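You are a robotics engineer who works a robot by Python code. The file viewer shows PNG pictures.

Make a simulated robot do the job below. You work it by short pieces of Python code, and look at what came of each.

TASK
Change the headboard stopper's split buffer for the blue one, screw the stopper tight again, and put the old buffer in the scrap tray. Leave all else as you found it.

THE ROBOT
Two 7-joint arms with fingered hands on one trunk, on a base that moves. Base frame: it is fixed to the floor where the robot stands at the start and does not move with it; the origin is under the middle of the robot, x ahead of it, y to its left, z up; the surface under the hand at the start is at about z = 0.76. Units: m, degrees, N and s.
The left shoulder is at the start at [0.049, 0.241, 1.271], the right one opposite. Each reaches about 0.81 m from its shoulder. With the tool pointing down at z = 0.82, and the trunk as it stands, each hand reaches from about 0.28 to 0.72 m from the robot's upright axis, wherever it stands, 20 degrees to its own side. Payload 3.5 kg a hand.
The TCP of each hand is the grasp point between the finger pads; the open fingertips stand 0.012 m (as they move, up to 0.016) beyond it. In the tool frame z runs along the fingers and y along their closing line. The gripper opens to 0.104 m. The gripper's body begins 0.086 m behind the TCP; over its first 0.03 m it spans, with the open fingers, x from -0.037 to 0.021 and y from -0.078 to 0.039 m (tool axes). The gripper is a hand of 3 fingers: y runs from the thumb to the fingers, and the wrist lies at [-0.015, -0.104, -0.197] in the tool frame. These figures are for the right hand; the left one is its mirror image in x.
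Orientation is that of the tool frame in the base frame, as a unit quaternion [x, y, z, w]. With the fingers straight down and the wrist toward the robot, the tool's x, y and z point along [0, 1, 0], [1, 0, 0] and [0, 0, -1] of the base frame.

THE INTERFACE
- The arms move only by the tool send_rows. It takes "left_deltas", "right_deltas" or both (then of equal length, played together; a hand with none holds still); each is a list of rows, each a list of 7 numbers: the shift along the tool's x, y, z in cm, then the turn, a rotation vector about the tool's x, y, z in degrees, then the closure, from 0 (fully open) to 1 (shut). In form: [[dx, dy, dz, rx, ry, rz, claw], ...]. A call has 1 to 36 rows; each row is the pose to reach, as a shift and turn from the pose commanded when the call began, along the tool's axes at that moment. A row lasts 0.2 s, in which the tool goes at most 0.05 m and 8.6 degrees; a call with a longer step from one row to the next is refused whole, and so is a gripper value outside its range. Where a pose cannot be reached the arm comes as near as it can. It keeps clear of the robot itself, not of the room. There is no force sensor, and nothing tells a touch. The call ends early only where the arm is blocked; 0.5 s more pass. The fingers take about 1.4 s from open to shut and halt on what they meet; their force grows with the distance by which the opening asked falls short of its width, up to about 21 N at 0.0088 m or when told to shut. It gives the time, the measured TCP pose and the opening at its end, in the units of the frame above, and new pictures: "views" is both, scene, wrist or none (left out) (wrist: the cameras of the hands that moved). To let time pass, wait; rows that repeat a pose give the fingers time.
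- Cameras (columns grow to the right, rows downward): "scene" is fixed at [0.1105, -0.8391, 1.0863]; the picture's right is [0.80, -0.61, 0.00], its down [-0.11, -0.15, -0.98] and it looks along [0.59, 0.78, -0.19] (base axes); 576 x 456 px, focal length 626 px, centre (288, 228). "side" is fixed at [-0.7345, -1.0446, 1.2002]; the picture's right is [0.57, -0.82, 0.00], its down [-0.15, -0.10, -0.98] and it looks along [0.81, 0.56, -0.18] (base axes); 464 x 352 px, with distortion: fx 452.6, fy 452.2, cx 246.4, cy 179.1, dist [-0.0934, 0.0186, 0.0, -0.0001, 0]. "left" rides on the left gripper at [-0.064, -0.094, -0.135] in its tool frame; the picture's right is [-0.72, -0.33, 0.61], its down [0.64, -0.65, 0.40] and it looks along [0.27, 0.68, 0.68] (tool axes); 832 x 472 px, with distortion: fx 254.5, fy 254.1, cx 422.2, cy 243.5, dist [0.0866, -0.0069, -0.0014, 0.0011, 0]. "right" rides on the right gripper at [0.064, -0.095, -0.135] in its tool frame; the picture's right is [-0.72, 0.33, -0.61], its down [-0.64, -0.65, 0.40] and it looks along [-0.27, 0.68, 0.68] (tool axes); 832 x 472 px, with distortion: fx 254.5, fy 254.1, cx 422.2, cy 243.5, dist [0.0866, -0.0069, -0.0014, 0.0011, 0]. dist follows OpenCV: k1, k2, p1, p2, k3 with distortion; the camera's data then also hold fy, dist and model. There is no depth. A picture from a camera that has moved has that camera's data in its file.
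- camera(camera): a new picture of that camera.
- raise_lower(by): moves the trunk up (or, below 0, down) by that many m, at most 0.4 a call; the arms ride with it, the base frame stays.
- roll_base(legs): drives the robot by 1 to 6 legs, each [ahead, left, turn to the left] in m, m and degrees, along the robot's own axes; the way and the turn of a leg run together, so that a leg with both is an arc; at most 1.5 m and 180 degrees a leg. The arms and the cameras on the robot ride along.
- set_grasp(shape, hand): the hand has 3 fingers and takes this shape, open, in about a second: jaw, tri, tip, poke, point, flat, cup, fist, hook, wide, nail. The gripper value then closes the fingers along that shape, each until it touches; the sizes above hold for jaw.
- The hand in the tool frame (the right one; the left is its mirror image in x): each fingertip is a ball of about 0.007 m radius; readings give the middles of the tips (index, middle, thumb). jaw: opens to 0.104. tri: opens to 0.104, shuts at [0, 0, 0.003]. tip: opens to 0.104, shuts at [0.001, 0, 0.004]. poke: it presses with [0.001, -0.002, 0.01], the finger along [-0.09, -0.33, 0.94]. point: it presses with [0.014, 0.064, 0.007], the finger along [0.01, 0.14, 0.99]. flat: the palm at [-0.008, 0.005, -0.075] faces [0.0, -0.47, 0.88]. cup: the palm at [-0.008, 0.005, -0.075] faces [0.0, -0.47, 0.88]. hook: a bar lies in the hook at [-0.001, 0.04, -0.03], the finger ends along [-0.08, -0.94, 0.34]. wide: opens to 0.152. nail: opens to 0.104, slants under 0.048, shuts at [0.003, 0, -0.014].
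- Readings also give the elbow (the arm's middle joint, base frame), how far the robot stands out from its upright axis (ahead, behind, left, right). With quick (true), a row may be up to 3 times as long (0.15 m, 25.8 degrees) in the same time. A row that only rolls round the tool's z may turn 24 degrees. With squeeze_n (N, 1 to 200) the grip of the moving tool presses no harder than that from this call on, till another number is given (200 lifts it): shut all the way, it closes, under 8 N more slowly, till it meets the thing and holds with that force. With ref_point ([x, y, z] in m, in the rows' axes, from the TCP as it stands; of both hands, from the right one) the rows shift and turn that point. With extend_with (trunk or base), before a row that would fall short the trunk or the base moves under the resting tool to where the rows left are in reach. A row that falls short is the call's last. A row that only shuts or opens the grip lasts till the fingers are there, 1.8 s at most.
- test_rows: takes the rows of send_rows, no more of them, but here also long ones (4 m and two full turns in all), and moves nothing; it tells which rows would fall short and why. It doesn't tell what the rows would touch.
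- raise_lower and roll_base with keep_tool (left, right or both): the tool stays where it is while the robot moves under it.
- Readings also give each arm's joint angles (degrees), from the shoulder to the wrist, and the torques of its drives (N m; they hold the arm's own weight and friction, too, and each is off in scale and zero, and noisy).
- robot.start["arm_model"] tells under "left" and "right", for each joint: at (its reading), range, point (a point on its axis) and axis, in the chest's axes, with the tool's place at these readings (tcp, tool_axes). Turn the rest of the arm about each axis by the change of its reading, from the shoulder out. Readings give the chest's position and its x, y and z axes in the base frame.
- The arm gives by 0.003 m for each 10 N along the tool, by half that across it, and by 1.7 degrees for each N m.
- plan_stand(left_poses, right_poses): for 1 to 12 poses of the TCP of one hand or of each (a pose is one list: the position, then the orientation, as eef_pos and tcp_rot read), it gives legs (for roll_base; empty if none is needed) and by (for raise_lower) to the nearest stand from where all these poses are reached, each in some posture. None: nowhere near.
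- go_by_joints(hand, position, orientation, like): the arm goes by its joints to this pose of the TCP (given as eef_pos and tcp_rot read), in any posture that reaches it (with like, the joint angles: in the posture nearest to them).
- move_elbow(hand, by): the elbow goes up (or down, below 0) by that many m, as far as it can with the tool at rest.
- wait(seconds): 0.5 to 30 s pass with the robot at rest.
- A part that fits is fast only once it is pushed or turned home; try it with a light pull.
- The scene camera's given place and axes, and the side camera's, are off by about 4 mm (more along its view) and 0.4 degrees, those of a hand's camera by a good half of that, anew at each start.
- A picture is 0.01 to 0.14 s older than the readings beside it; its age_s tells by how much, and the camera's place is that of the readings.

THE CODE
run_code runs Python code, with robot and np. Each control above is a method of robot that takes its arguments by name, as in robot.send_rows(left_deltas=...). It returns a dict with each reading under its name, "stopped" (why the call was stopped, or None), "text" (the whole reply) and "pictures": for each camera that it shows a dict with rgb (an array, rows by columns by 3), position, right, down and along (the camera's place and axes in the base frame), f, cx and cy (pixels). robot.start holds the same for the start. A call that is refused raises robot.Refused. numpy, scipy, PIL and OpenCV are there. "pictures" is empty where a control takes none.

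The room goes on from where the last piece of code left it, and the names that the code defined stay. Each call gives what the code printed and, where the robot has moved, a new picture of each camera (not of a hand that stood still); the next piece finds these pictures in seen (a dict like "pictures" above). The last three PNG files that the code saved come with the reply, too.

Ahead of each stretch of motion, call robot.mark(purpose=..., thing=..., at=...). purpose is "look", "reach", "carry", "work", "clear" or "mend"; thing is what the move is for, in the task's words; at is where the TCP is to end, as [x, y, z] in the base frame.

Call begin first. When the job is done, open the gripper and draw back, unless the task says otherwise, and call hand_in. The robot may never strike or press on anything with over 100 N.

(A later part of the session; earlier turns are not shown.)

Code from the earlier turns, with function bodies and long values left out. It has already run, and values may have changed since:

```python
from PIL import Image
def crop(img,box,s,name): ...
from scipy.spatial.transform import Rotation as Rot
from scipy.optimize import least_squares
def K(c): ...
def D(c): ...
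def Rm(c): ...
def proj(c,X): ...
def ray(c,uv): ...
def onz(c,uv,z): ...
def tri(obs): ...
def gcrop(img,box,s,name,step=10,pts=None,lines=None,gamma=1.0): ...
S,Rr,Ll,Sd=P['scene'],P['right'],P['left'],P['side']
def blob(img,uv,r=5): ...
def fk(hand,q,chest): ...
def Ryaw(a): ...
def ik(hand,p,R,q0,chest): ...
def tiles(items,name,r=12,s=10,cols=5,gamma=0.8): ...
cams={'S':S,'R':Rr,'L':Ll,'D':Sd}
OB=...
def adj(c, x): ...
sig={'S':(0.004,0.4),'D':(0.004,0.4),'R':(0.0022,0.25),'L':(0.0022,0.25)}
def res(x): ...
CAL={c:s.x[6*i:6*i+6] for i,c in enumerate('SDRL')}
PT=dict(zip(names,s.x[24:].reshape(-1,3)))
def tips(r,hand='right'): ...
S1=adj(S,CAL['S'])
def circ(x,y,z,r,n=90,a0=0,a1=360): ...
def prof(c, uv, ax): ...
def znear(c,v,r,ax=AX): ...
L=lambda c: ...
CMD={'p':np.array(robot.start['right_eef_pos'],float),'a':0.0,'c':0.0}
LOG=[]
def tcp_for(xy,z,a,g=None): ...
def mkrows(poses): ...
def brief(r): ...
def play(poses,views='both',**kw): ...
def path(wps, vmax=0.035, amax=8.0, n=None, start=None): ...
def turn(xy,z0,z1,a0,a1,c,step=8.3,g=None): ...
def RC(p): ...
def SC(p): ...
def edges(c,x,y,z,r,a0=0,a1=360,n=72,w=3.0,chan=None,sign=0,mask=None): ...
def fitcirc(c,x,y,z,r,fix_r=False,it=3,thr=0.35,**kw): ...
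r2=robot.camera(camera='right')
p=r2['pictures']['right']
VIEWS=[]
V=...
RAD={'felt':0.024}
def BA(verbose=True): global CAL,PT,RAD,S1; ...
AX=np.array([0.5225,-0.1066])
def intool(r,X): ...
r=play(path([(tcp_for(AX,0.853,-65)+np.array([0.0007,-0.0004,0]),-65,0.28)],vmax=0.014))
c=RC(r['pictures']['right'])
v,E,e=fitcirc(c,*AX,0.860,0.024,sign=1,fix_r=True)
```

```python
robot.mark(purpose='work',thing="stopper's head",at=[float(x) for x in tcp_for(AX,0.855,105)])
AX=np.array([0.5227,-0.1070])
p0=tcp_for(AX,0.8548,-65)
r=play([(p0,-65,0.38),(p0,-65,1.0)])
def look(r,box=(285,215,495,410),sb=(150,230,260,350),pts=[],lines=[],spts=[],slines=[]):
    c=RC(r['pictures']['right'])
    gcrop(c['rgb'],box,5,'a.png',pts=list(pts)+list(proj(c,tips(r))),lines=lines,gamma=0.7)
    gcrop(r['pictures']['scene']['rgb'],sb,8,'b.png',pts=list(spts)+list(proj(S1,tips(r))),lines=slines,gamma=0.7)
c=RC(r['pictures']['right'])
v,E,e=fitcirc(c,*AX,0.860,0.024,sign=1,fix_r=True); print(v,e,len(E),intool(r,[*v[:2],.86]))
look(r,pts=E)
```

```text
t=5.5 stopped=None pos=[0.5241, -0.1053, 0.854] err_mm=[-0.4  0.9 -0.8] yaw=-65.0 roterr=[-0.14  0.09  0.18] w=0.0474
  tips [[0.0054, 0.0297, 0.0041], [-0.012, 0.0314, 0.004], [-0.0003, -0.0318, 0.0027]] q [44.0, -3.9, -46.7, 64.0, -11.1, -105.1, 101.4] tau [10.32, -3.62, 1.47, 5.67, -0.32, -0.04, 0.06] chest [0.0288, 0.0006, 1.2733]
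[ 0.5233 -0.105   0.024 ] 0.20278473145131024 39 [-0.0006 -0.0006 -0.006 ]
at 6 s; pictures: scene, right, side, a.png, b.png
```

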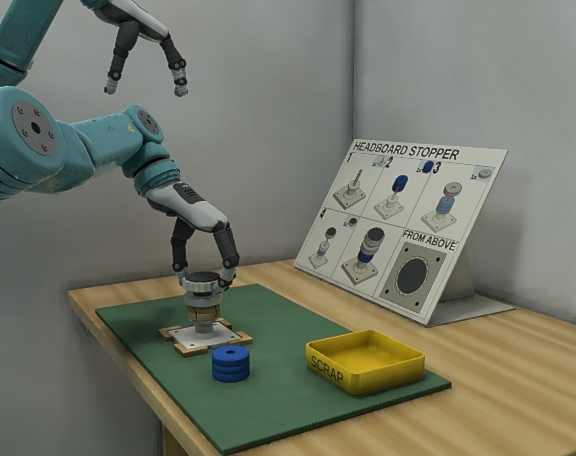

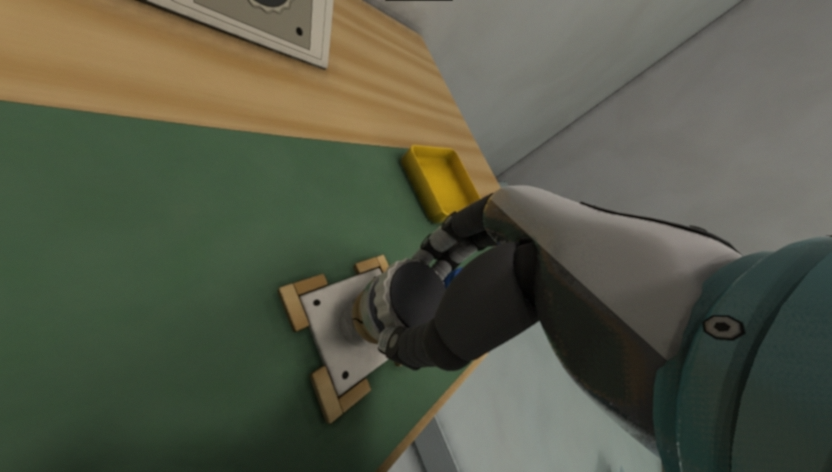

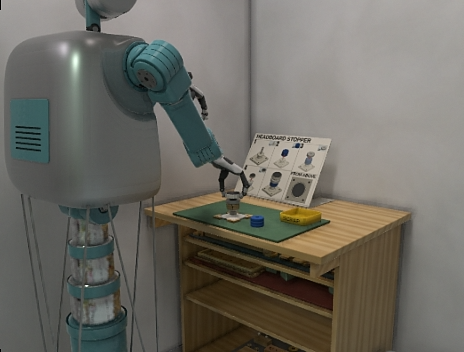

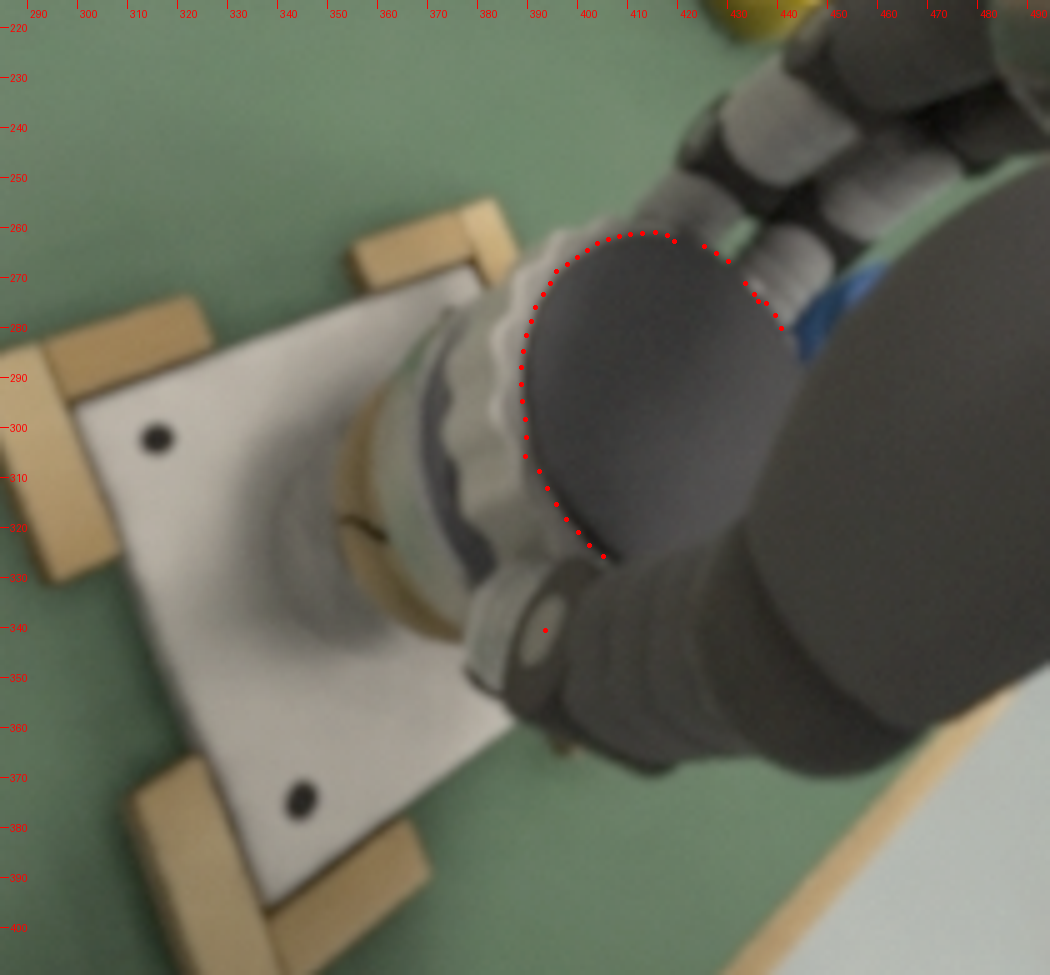

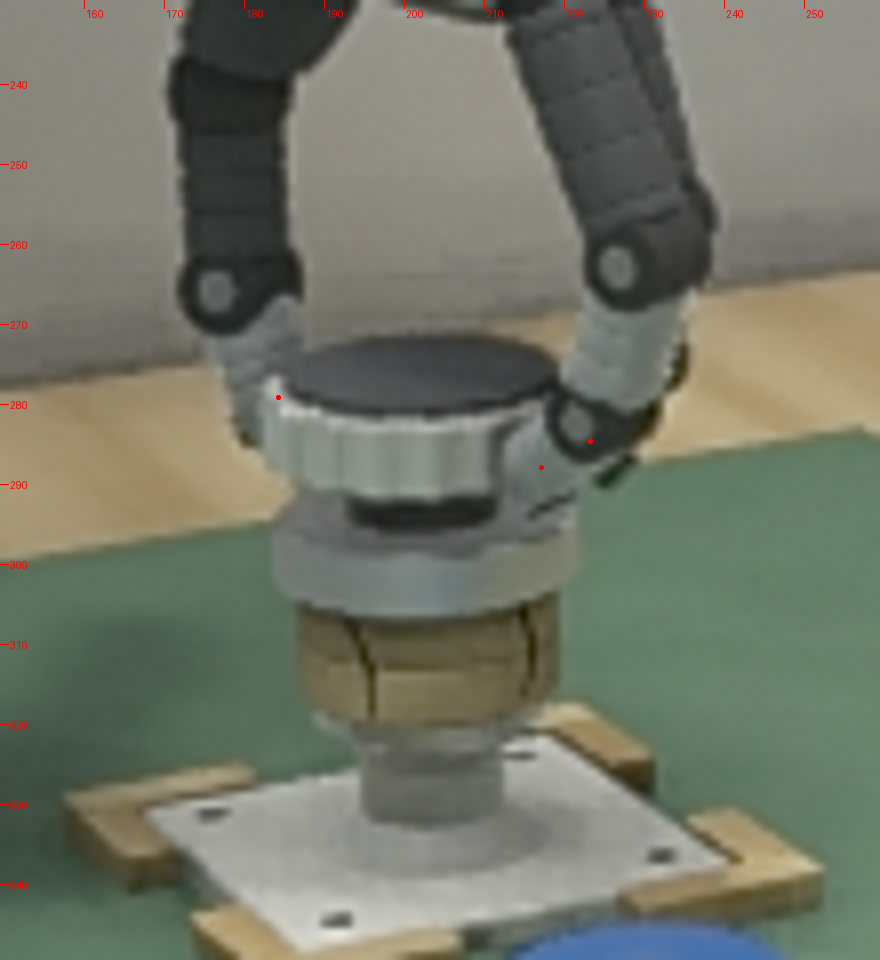

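```python
RG0=r
GC=np.array([-0.0015,0,0])
r=play(turn(AX,0.8548,0.8558,-65,105,1.0))
c=RC(r['pictures']['right'])
v,E,e=fitcirc(c,*AX,0.861,0.024,sign=1,fix_r=True); print(v,e,len(E),intool(r,[*v[:2],.861]))
look(r,pts=list(E)+list(proj(c,[PT[k] for k in 'ABCD'])))
```

```text
t=10.2 stopped=None pos=[0.5219, -0.107, 0.8551] err_mm=[ 0.6  0.4 -0.7] yaw=105.0 roterr=[ 0.45  0.06 -0.18] w=0.0436
  tips [[0.0054, 0.0297, 0.0041], [-0.0115, 0.0294, 0.004], [-0.0003, -0.0318, 0.0027]] q [62.7, 15.4, -64.9, 43.4, 96.4, -74.4, -89.9] tau [13.11, 1.07, 2.93, 3.12, 0.32, 0.05, -0.05] chest [0.0287, 0.0012, 1.2737]
[ 0.5253 -0.1067  0.024 ] 0.14199014829721981 35 [-0.0034 -0.0005 -0.0059]
at 10 s; pictures: scene, right, side, a.png, b.png
```

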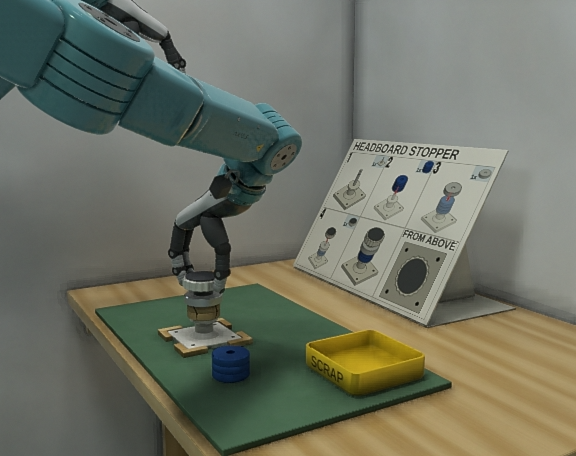

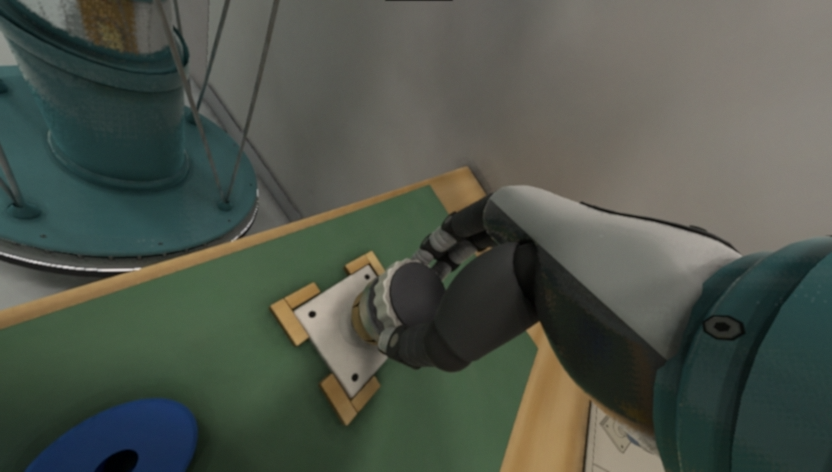

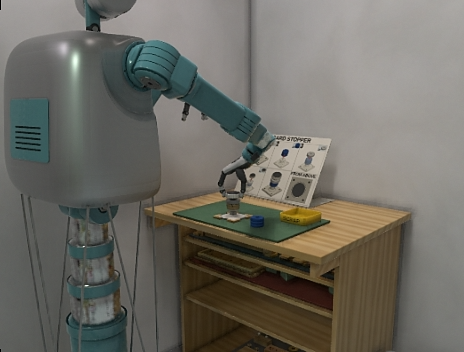

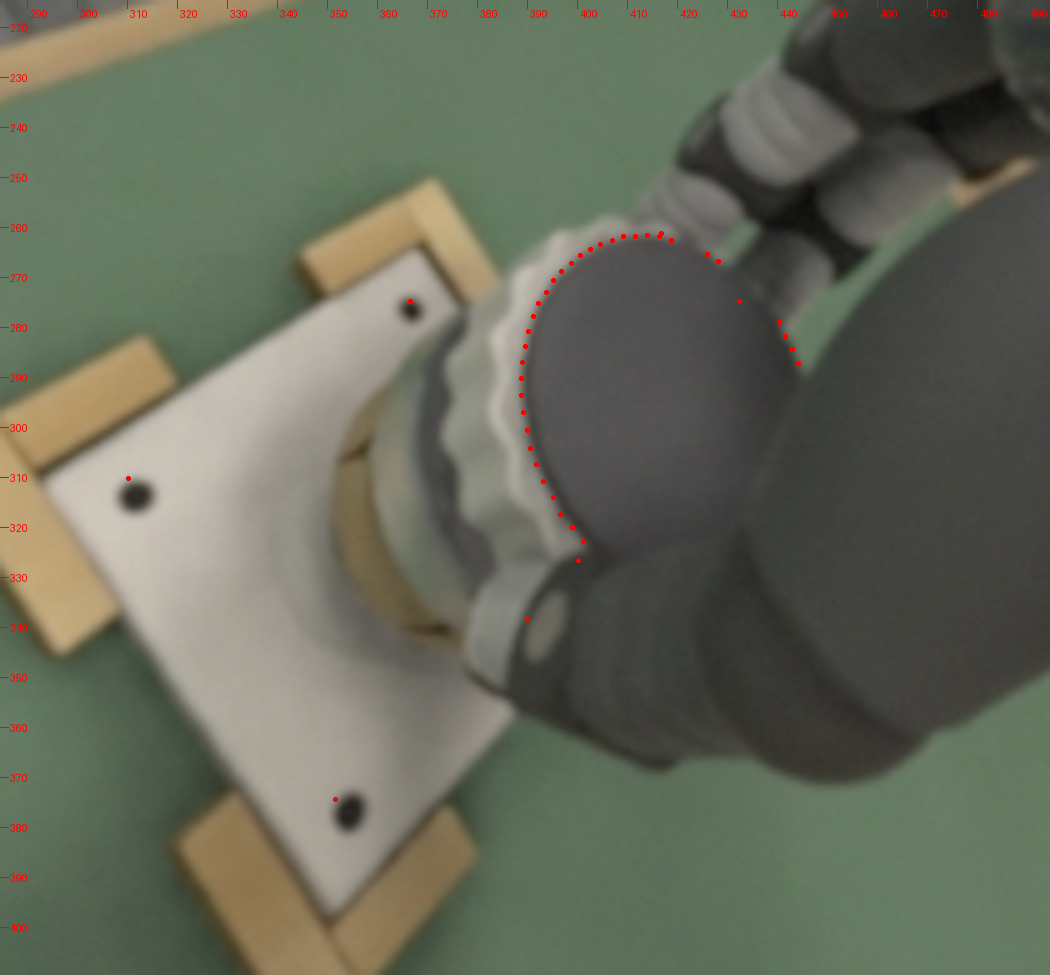

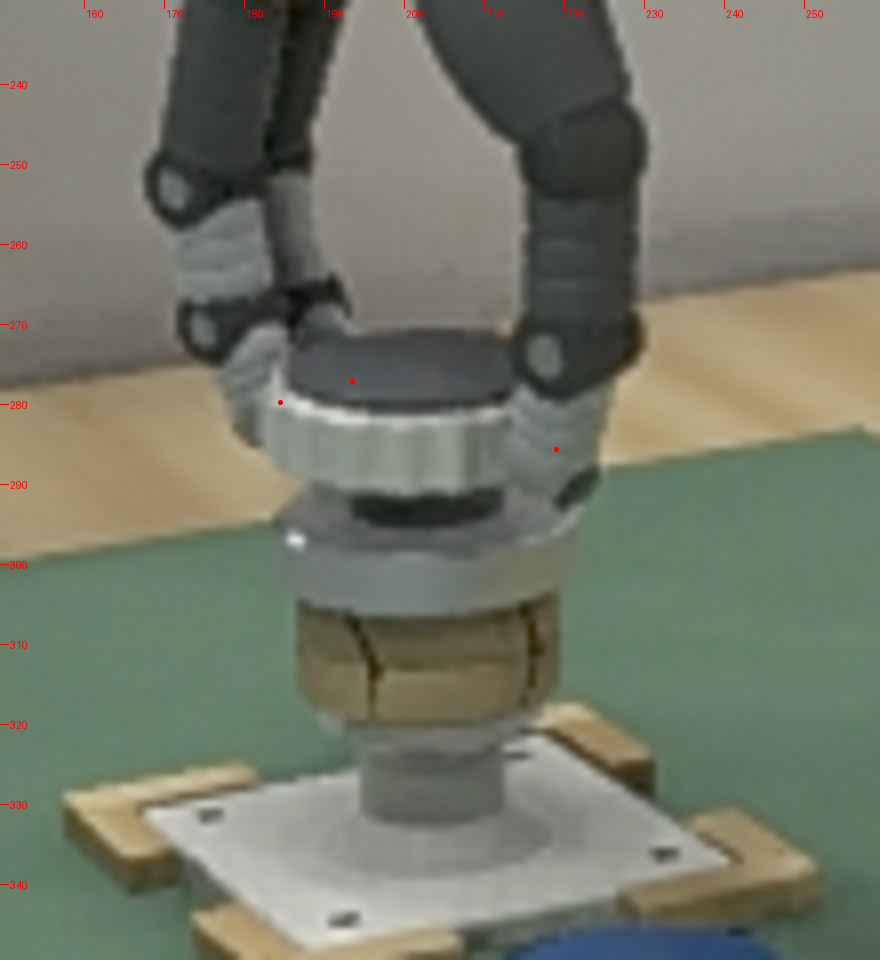

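```python
for q in [robot.start]+LOG:
    p=q['pictures']['right']; R=Rot.from_quat(q['right_tcp_rot']).as_matrix()
    print(intool(q,p['position']),(Rm(p)@R).ravel(),q['right_tcp_rot'])
def vprof(img,u0,u1,v0,v1):
    g=img[v0:v1,u0:u1].astype(float).mean((1,2)); return g
def vedge(img,u0,u1,v,sign,w=3):
    v0=int(round(v))-w-2; g=vprof(img,u0,u1,v0,v0+2*w+5); d=np.diff(g)*sign
    k=np.argmax(d[1:-1])+1; ww=np.clip(d[k-1:k+2],0,None); return v0+.5+(ww*np.arange(k-1,k+2)).sum()/ww.sum()
def headh(img,dv=0):
    return np.round([vedge(img,197,206,281.5+dv,1),vedge(img,198,206,291.5+dv,-1),vedge(img,199,206,295.7+dv,1,2),vedge(img,198,206,306.5,-1),vedge(img,206,210,344.5,-1,2)],2)
for q in [robot.start]+LOG: print(headh(q['pictures']['scene']['rgb']))
```

```text
[ 0.0648 -0.0944 -0.135 ] [-0.7184  0.3274 -0.6138 -0.6417 -0.6524  0.4031 -0.2685  0.6835  0.6788] [0.707, 0.707, 0.0, 0.0]
[ 0.0645 -0.0932 -0.1362] [-0.719   0.3268 -0.6134 -0.641  -0.653   0.4034 -0.2687  0.6832  0.679 ] [0.976, 0.217, -0.001, 0.003]
[ 0.0645 -0.0922 -0.1353] [-0.7192  0.3242 -0.6145 -0.6406 -0.652   0.4057 -0.2691  0.6854  0.6766] [0.976, 0.218, -0.001, 0.001]
[ 0.0658 -0.0947 -0.1359] [-0.7196  0.3246 -0.6138 -0.6404 -0.6519  0.406  -0.2684  0.6853  0.6771] [0.976, 0.218, -0.001, 0.001]
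[ 0.0636 -0.0947 -0.1368] [-0.7179  0.3274 -0.6144 -0.6424 -0.6515  0.4035 -0.2682  0.6844  0.678 ] [-0.129, 0.992, 0.004, 0.0]
[281.93 291.88 298.56 306.7  345.03]
[281.96 291.88 296.13 306.73 345.06]
[281.96 291.88 296.13 306.73 345.05]
[281.95 291.88 296.13 306.71 345.03]
[281.32 291.25 298.56 306.46 345.04]
at 10 s; pictures: none, as the robot has not moved
```

```python
Ms=[Rm(q['pictures']['right'])@Rot.from_quat(q['right_tcp_rot']).as_matrix() for q in [robot.start]+LOG]
M=np.mean(Ms,0)
TC0=dict(Rr); TC0.update(position=np.array([0.0642,-0.0946,-0.1353]),right=M[0],down=M[1],along=M[2])
def TC(img):
    d=adj(TC0,CAL['R']); d['rgb']=img; return d
def swing(a1,c,z,step=17.5):
    a0=CMD['a']; p=CMD['p']; n=int(np.ceil(abs(a1-a0)/step))
    return [(p,a0,c)]+[(p,a0+(a1-a0)*k/n,c) for k in range(1,n+1)]
def stroke(a0,a1,z0,z1,copen=0.28,lift=0.0):
    ps=swing(a0,copen,z0); p0=tcp_for(AX,z0,a0)
    ps+=[(p0,a0,0.36),(p0,a0,1.0)]
    t=turn(AX,z0,z1,a0,a1,1.0)
    for k in range(1,5): t[-k]=(t[-k][0]+np.array([0,0,lift*(5-k)/4]),t[-k][1],1.0)
    return ps+t
def handfit(r,z,rad,xy=(-0.002,0),**kw):
    c=TC(r['pictures']['right']['rgb']); v,E,e=fitcirc(c,*xy,z,rad,**kw); print('in tool',(v*1000).round(2),'n',len(E),'e',round(e,2)); return v,E
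for q in LOG[2:]: handfit(q,-0.006,0.024,sign=1,fix_r=True)
AX=np.array([0.5230,-0.1068])
ps=stroke(-65,105,0.8556,0.8565,lift=0.002); print(len(ps))
r=play(ps)
v,E=handfit(r,-0.006,0.024,sign=1,fix_r=True)
print(headh(r['pictures']['scene']['rgb'],-1.5))
look(r,pts=E)
```

```text
in tool [-2.14 -1.13 24.  ] n 39 e 0.16
in tool [-2.33 -1.39 24.  ] n 35 e 0.14
34
t=19.3 stopped=None pos=[0.521, -0.107, 0.8562] err_mm=[-0.6  0.2 -2.3] yaw=105.0 roterr=[ 0.14 -0.21 -0.18] w=0.0446
  tips [[0.0068, 0.0312, 0.0043], [-0.0108, 0.0328, 0.0043], [0.0005, -0.03, 0.0032]] q [63.7, 16.2, -67.8, 44.3, 98.6, -73.3, -89.3] tau [13.67, 0.28, 3.43, 3.67, 0.49, 0.15, 0.04] chest [0.0288, -0.0009, 1.2737]
in tool [-4.22 -0.07 24.  ] n 36 e 0.09
[279.52 289.47 294.29 305.27 344.14]
at 19 s; pictures: scene, side, a.png, b.png
```

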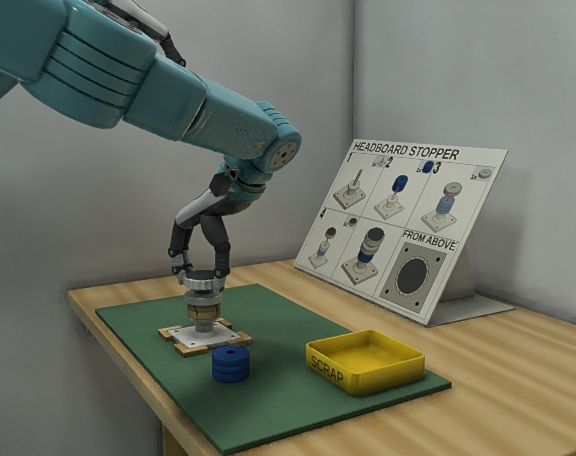

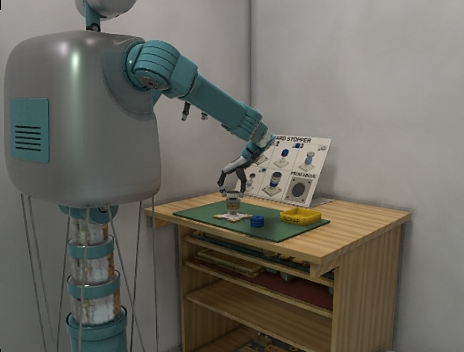

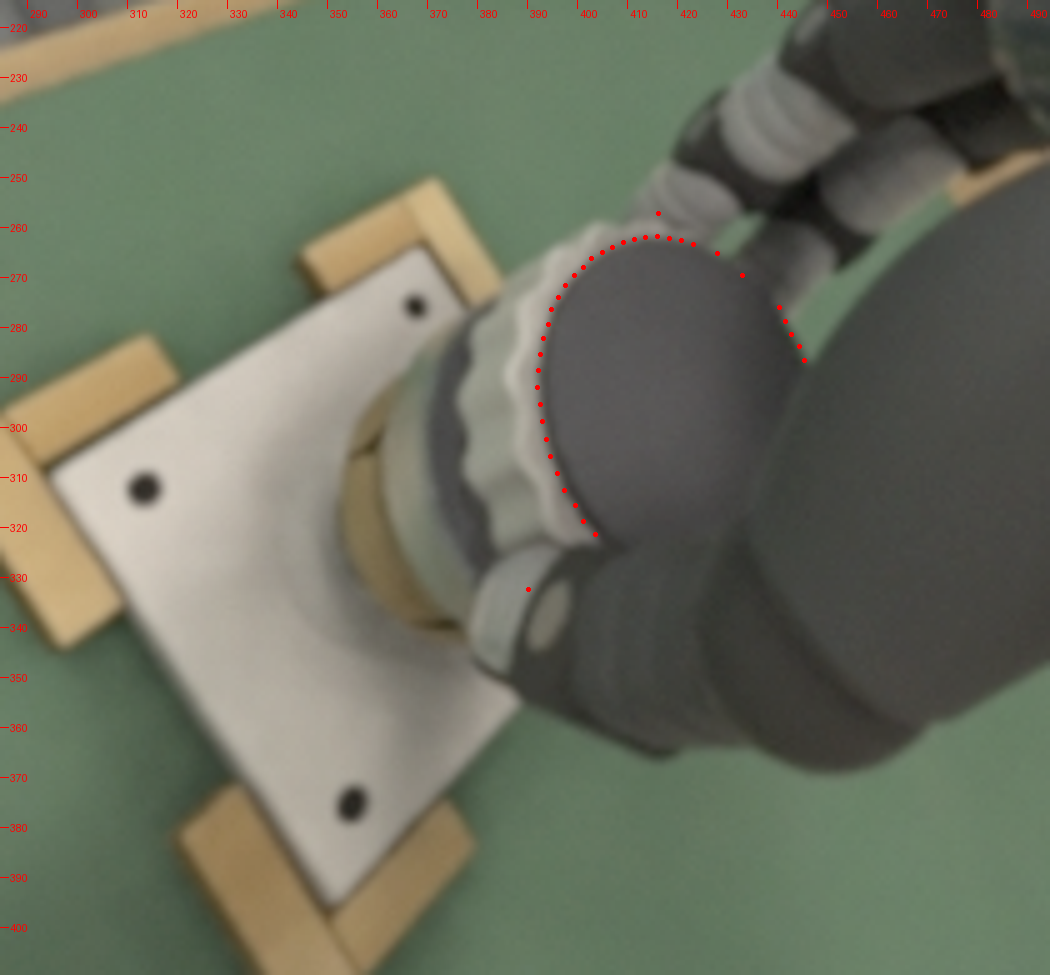

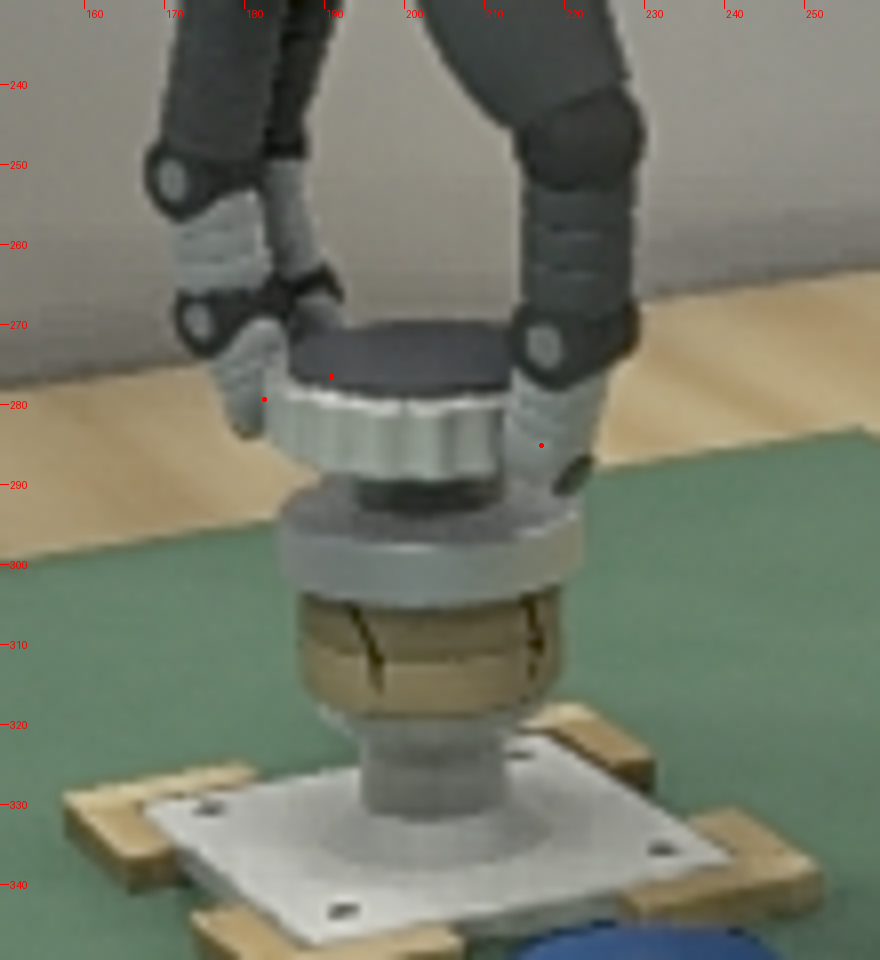

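```python
def stroke(a0,a1,z0,z1,copen=0.28,lift=0.0,settle=0.0):
    ps=[]; p=CMD['p']-np.array([0,0,settle]); aa=CMD['a']
    if settle: ps.append((p,aa,1.0))
    n=int(np.ceil(abs(a0-aa)/17.5))
    ps+=[(p,aa,copen)]+[(p,aa+(a0-aa)*k/n,copen) for k in range(1,n+1)]
    p0=tcp_for(AX,z0,a0)
    ps+=[(p0,a0,0.36),(p0,a0,1.0)]
    t=turn(AX,z0,z1,a0,a1,1.0)
    for k in range(1,5): t[-k]=(t[-k][0]+np.array([0,0,lift*(5-k)/4]),t[-k][1],1.0)
    return ps+t
GC=np.array([-0.002,0,0])
r=play(stroke(-65,105,0.8564,0.8572,lift=0.0018,settle=0.002))
v,E=handfit(r,-0.006,0.024,sign=1,fix_r=True)
print(headh(r['pictures']['scene']['rgb'],-2.5))
look(r,pts=E)
```

```text
t=28.8 stopped=None pos=[0.5215, -0.1058, 0.8576] err_mm=[ 0.4  1.5 -1.4] yaw=105.0 roterr=[ 0.44  0.17 -0.05] w=0.0439
  tips [[0.0064, 0.0297, 0.0038], [-0.0116, 0.0286, 0.0044], [0.0008, -0.0336, 0.0036]] q [64.2, 16.2, -68.7, 44.1, 99.9, -73.4, -89.5] tau [13.92, 0.72, 3.57, 3.29, 0.53, -0.14, 0.09] chest [0.0291, -0.0005, 1.273]
in tool [-1.67 -3.04 24.  ] n 34 e 0.14
[279.82 289.64 293.43 305.7  344.67]
at 29 s; pictures: scene, side, a.png, b.png
```

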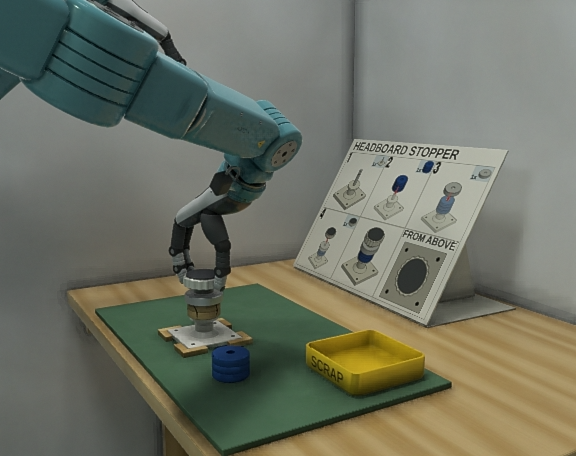

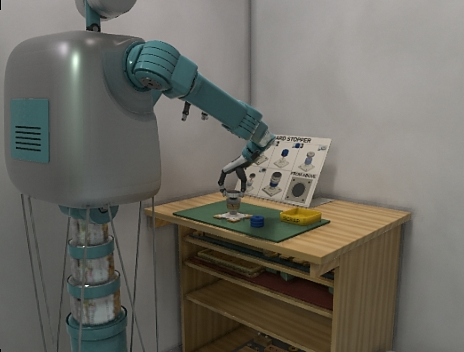

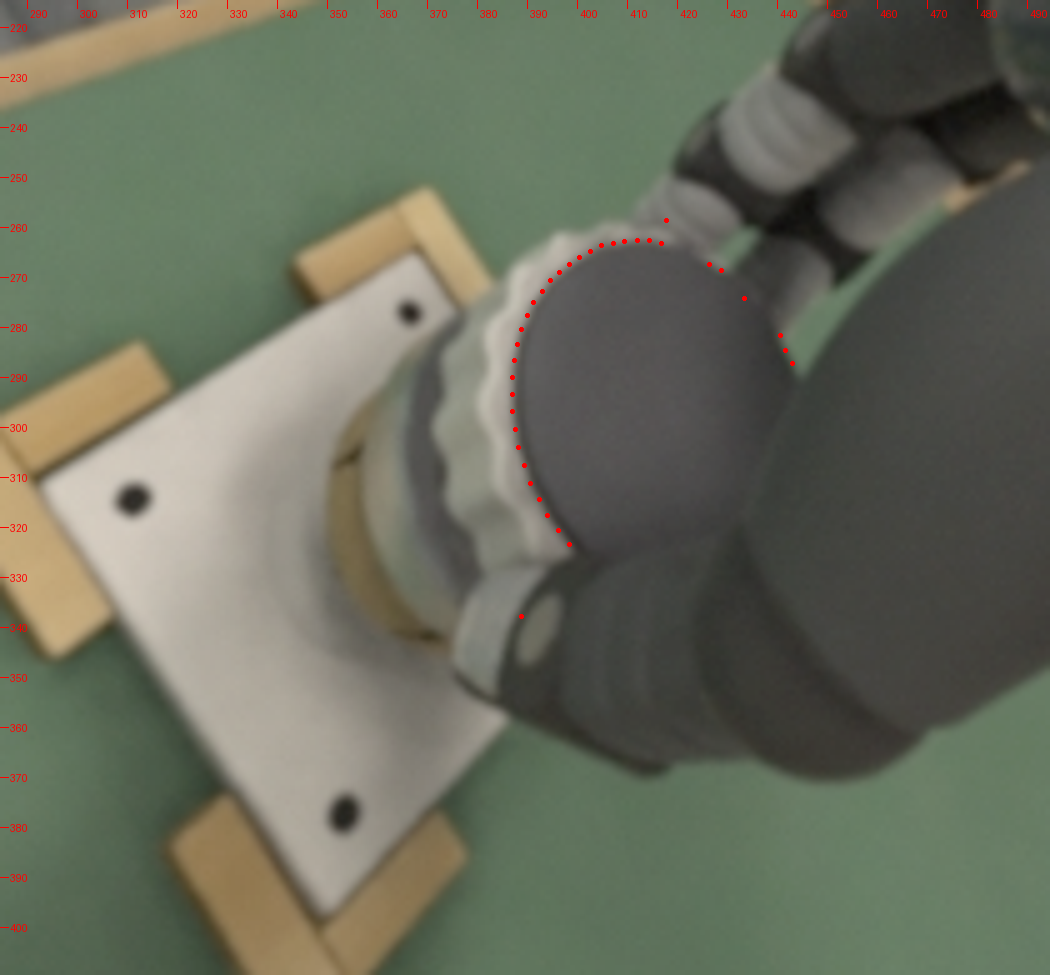

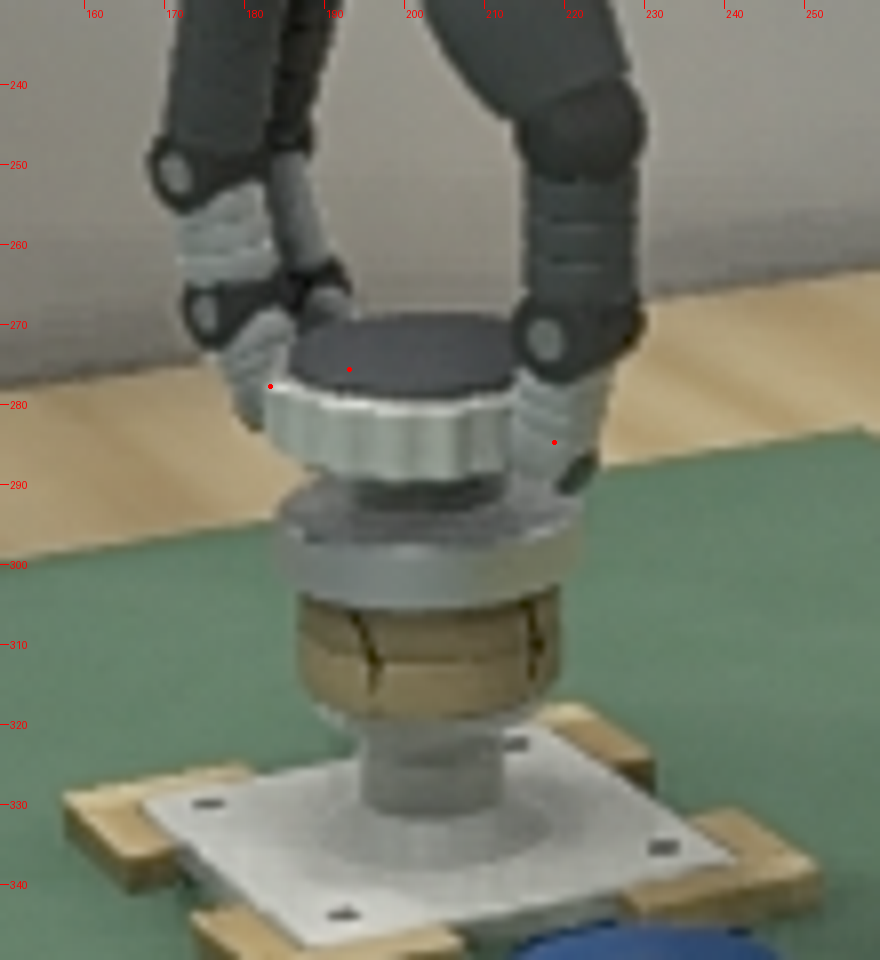

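```python
r=play(stroke(-65,105,0.8568,0.8574,lift=0.0018,settle=0.002))
v,E=handfit(r,-0.006,0.024,sign=1,fix_r=True)
print(headh(r['pictures']['scene']['rgb'],-3))
look(r,pts=E)
```

```text
t=38.8 stopped=None pos=[0.5196, -0.107, 0.858] err_mm=[-1.5  0.3 -1.2] yaw=105.0 roterr=[0.55 0.19 0.06] w=0.0442
  tips [[0.0065, 0.0295, 0.0039], [-0.0105, 0.0301, 0.0039], [-0.0003, -0.032, 0.0031]] q [64.3, 16.4, -69.2, 44.4, 100.3, -73.2, -89.6] tau [13.95, 0.25, 3.58, 3.91, 0.66, -0.06, 0.12] chest [0.0291, -0.0005, 1.2734]
in tool [-2.81 -1.08 24.  ] n 35 e 0.14
[278.71 288.66 291.28 305.4  344.08]
at 39 s; pictures: scene, side, a.png, b.png
```

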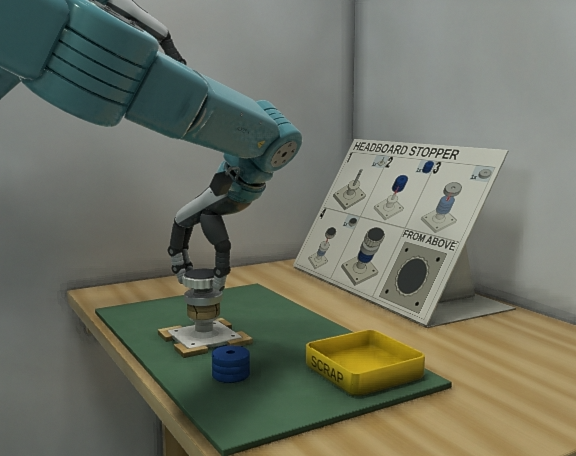

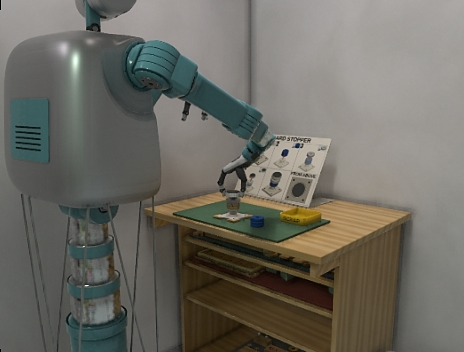

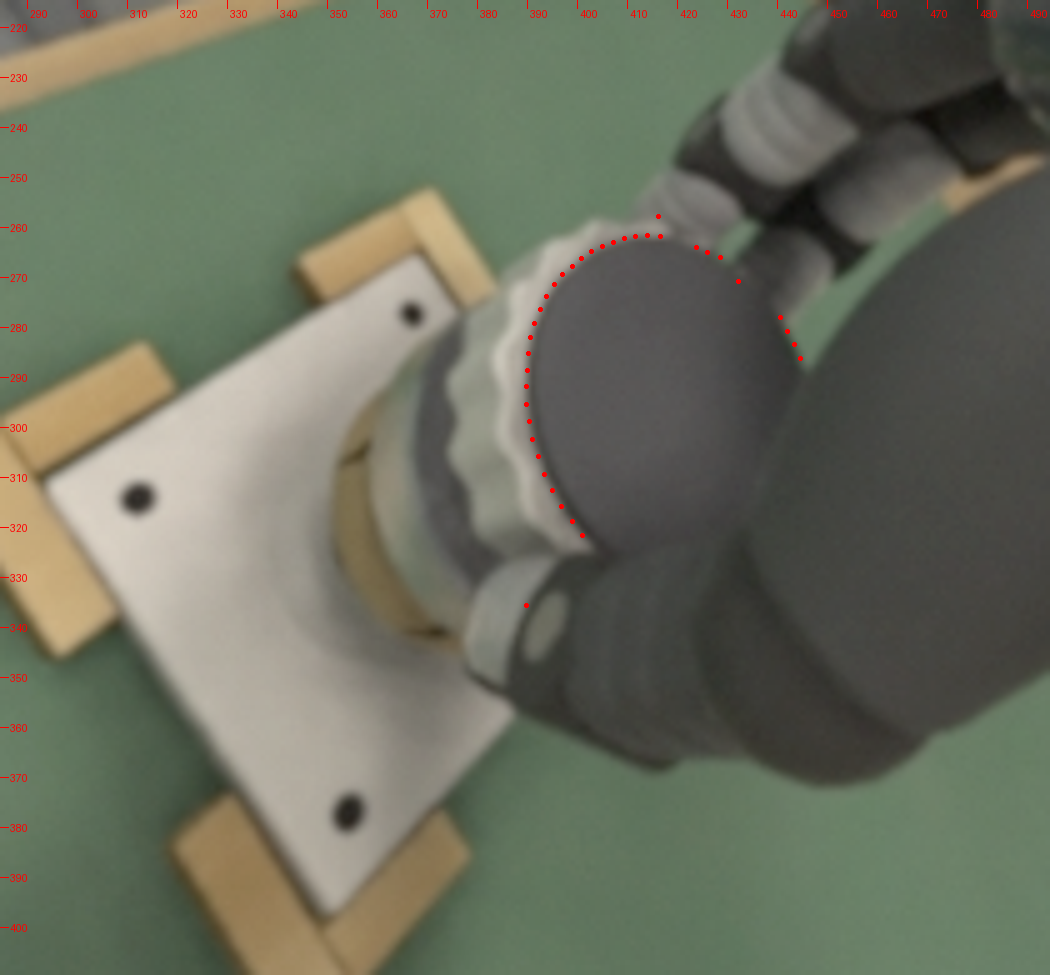

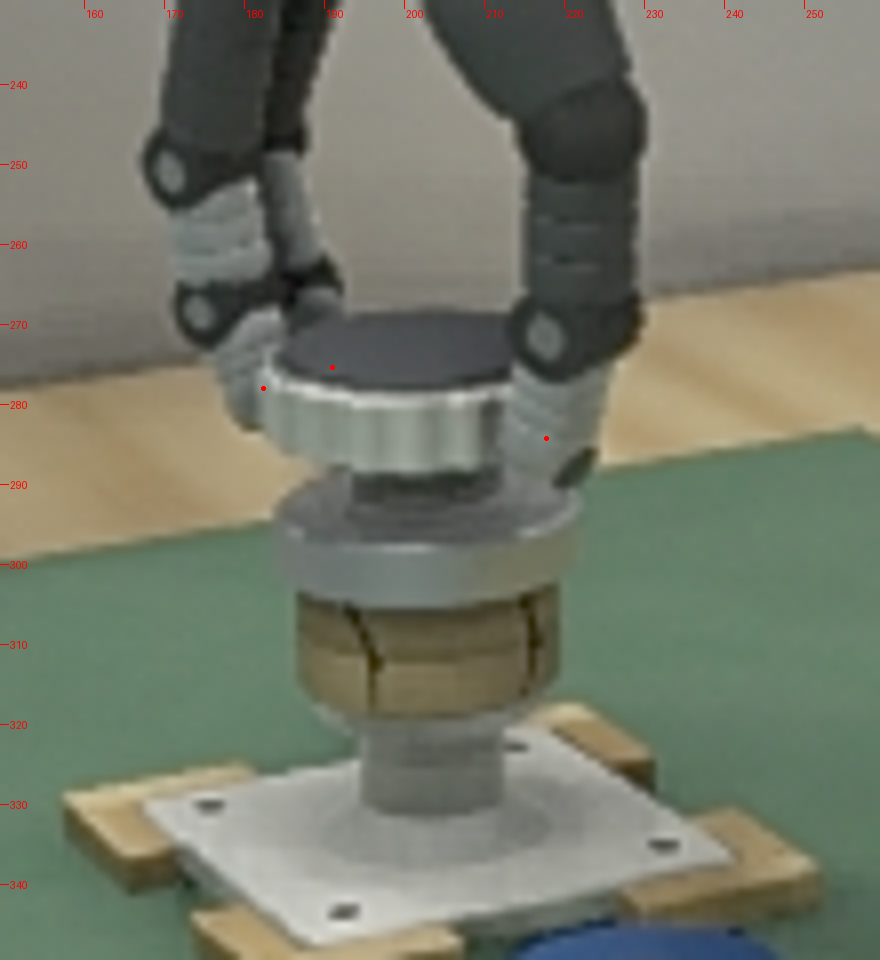

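```python
r=play(stroke(-65,105,0.8575,0.8582,lift=0.0018,settle=0.002))
v,E=handfit(r,-0.006,0.024,sign=1,fix_r=True)
print(headh(r['pictures']['scene']['rgb'],-3.5))
look(r,pts=E)
```

```text
t=48.6 stopped=None pos=[0.5214, -0.1067, 0.8595] err_mm=[ 0.3  0.6 -0.5] yaw=105.0 roterr=[-0.13  0.1   0.17] w=0.0443
  tips [[0.0048, 0.029, 0.0036], [-0.0105, 0.0301, 0.0039], [-0.0014, -0.0317, 0.003]] q [64.7, 16.3, -70.0, 44.4, 100.5, -73.0, -89.3] tau [13.9, 1.16, 3.76, 2.93, 0.5, -0.13, -0.01] chest [0.0291, -0.001, 1.2733]
in tool [-4.61 -1.36 24.  ] n 37 e 0.23
[277.7  287.79 290.32 304.99 343.98]
at 49 s; pictures: scene, side, a.png, b.png
```

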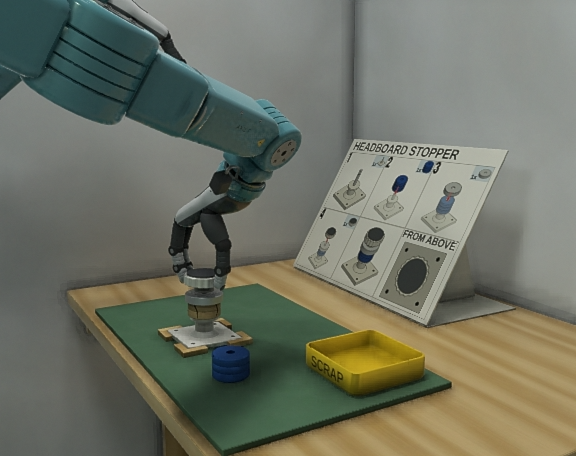

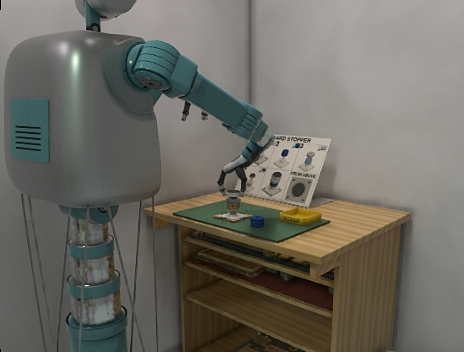

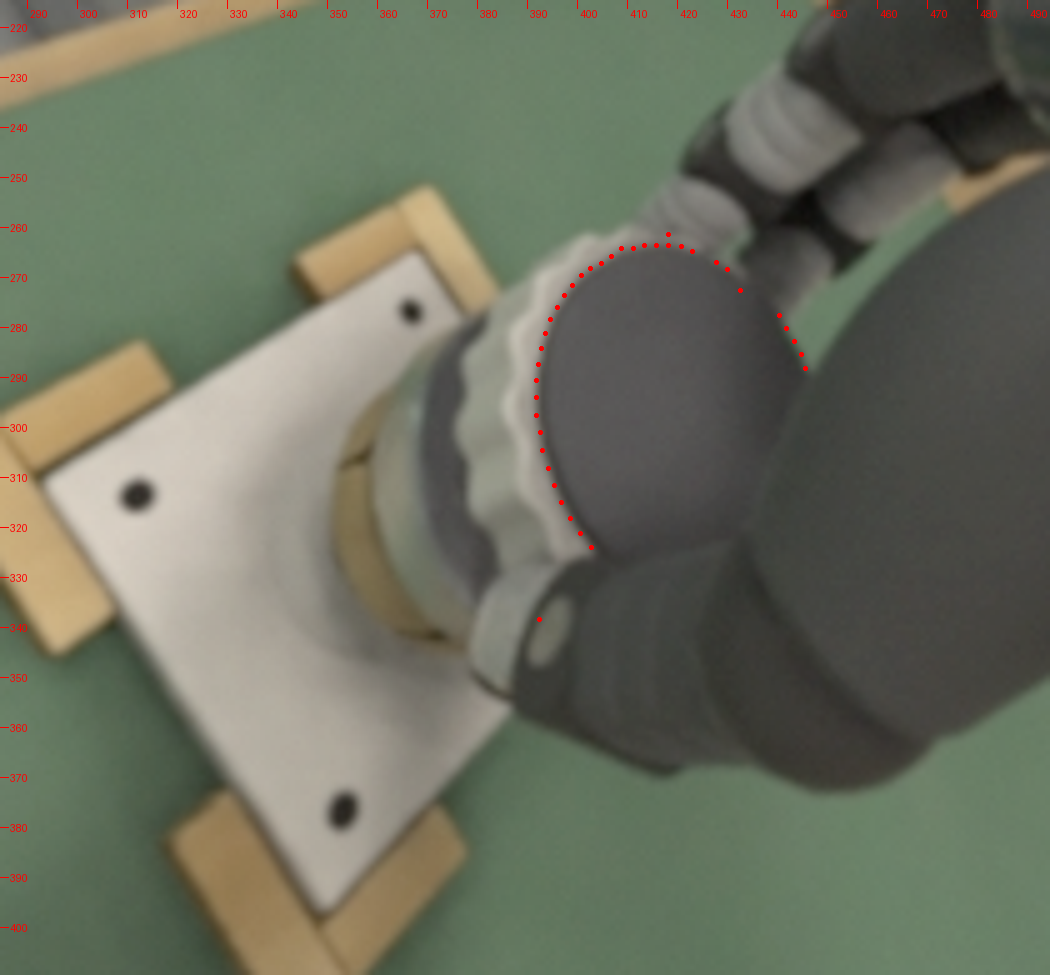

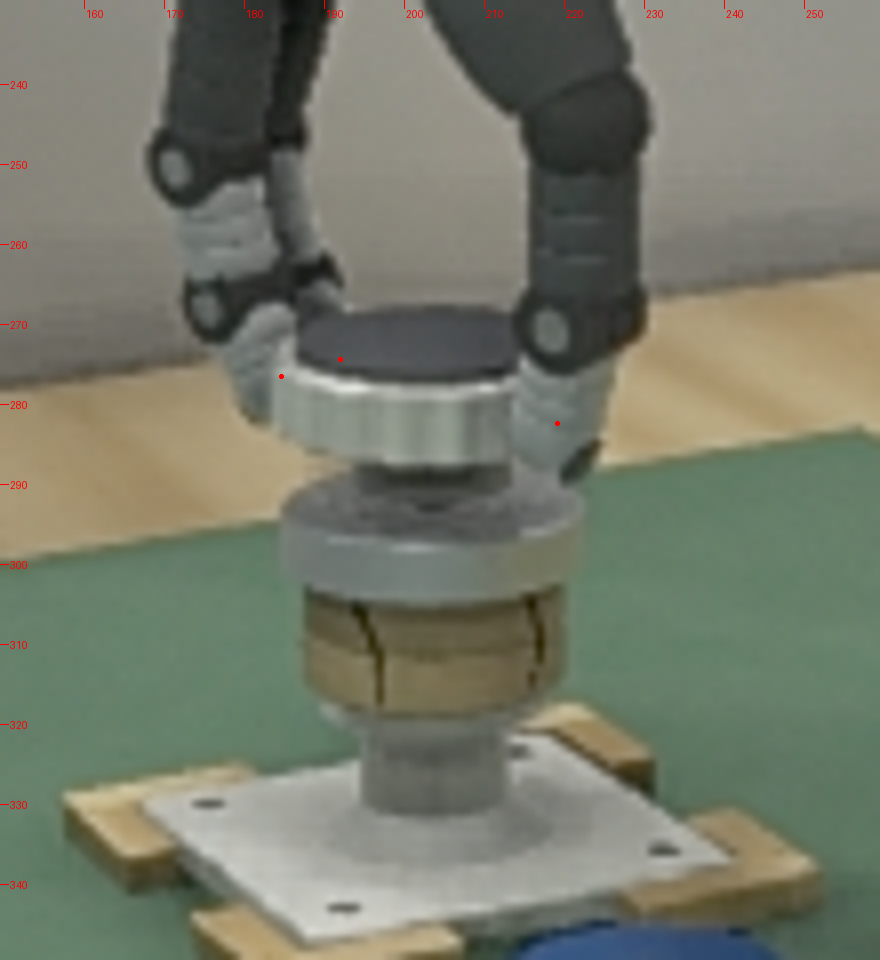

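```python
r=play(stroke(-65,105,0.8582,0.8589,lift=0.0018,settle=0.002))
v,E=handfit(r,-0.006,0.024,sign=1,fix_r=True)
print(headh(r['pictures']['scene']['rgb'],-4.3))
look(r,pts=E)
```

```text
t=58.0 stopped=None pos=[0.5206, -0.1062, 0.8599] err_mm=[-0.5  1.1 -0.8] yaw=105.0 roterr=[ 0.31  0.27 -0.07] w=0.0447
  tips [[0.0058, 0.0307, 0.0041], [-0.0107, 0.0309, 0.0041], [-0.0005, -0.0322, 0.0031]] q [65.0, 16.8, -70.9, 45.0, 101.7, -72.5, -88.9] tau [13.84, -0.05, 3.73, 3.78, 0.89, -0.13, 0.1] chest [0.0285, -0.0009, 1.2728]
in tool [-2.86 -0.86 24.  ] n 36 e 0.13
[277.39 287.48 293.5  305.31 344.04]
at 58 s; pictures: scene, side, a.png, b.png
```

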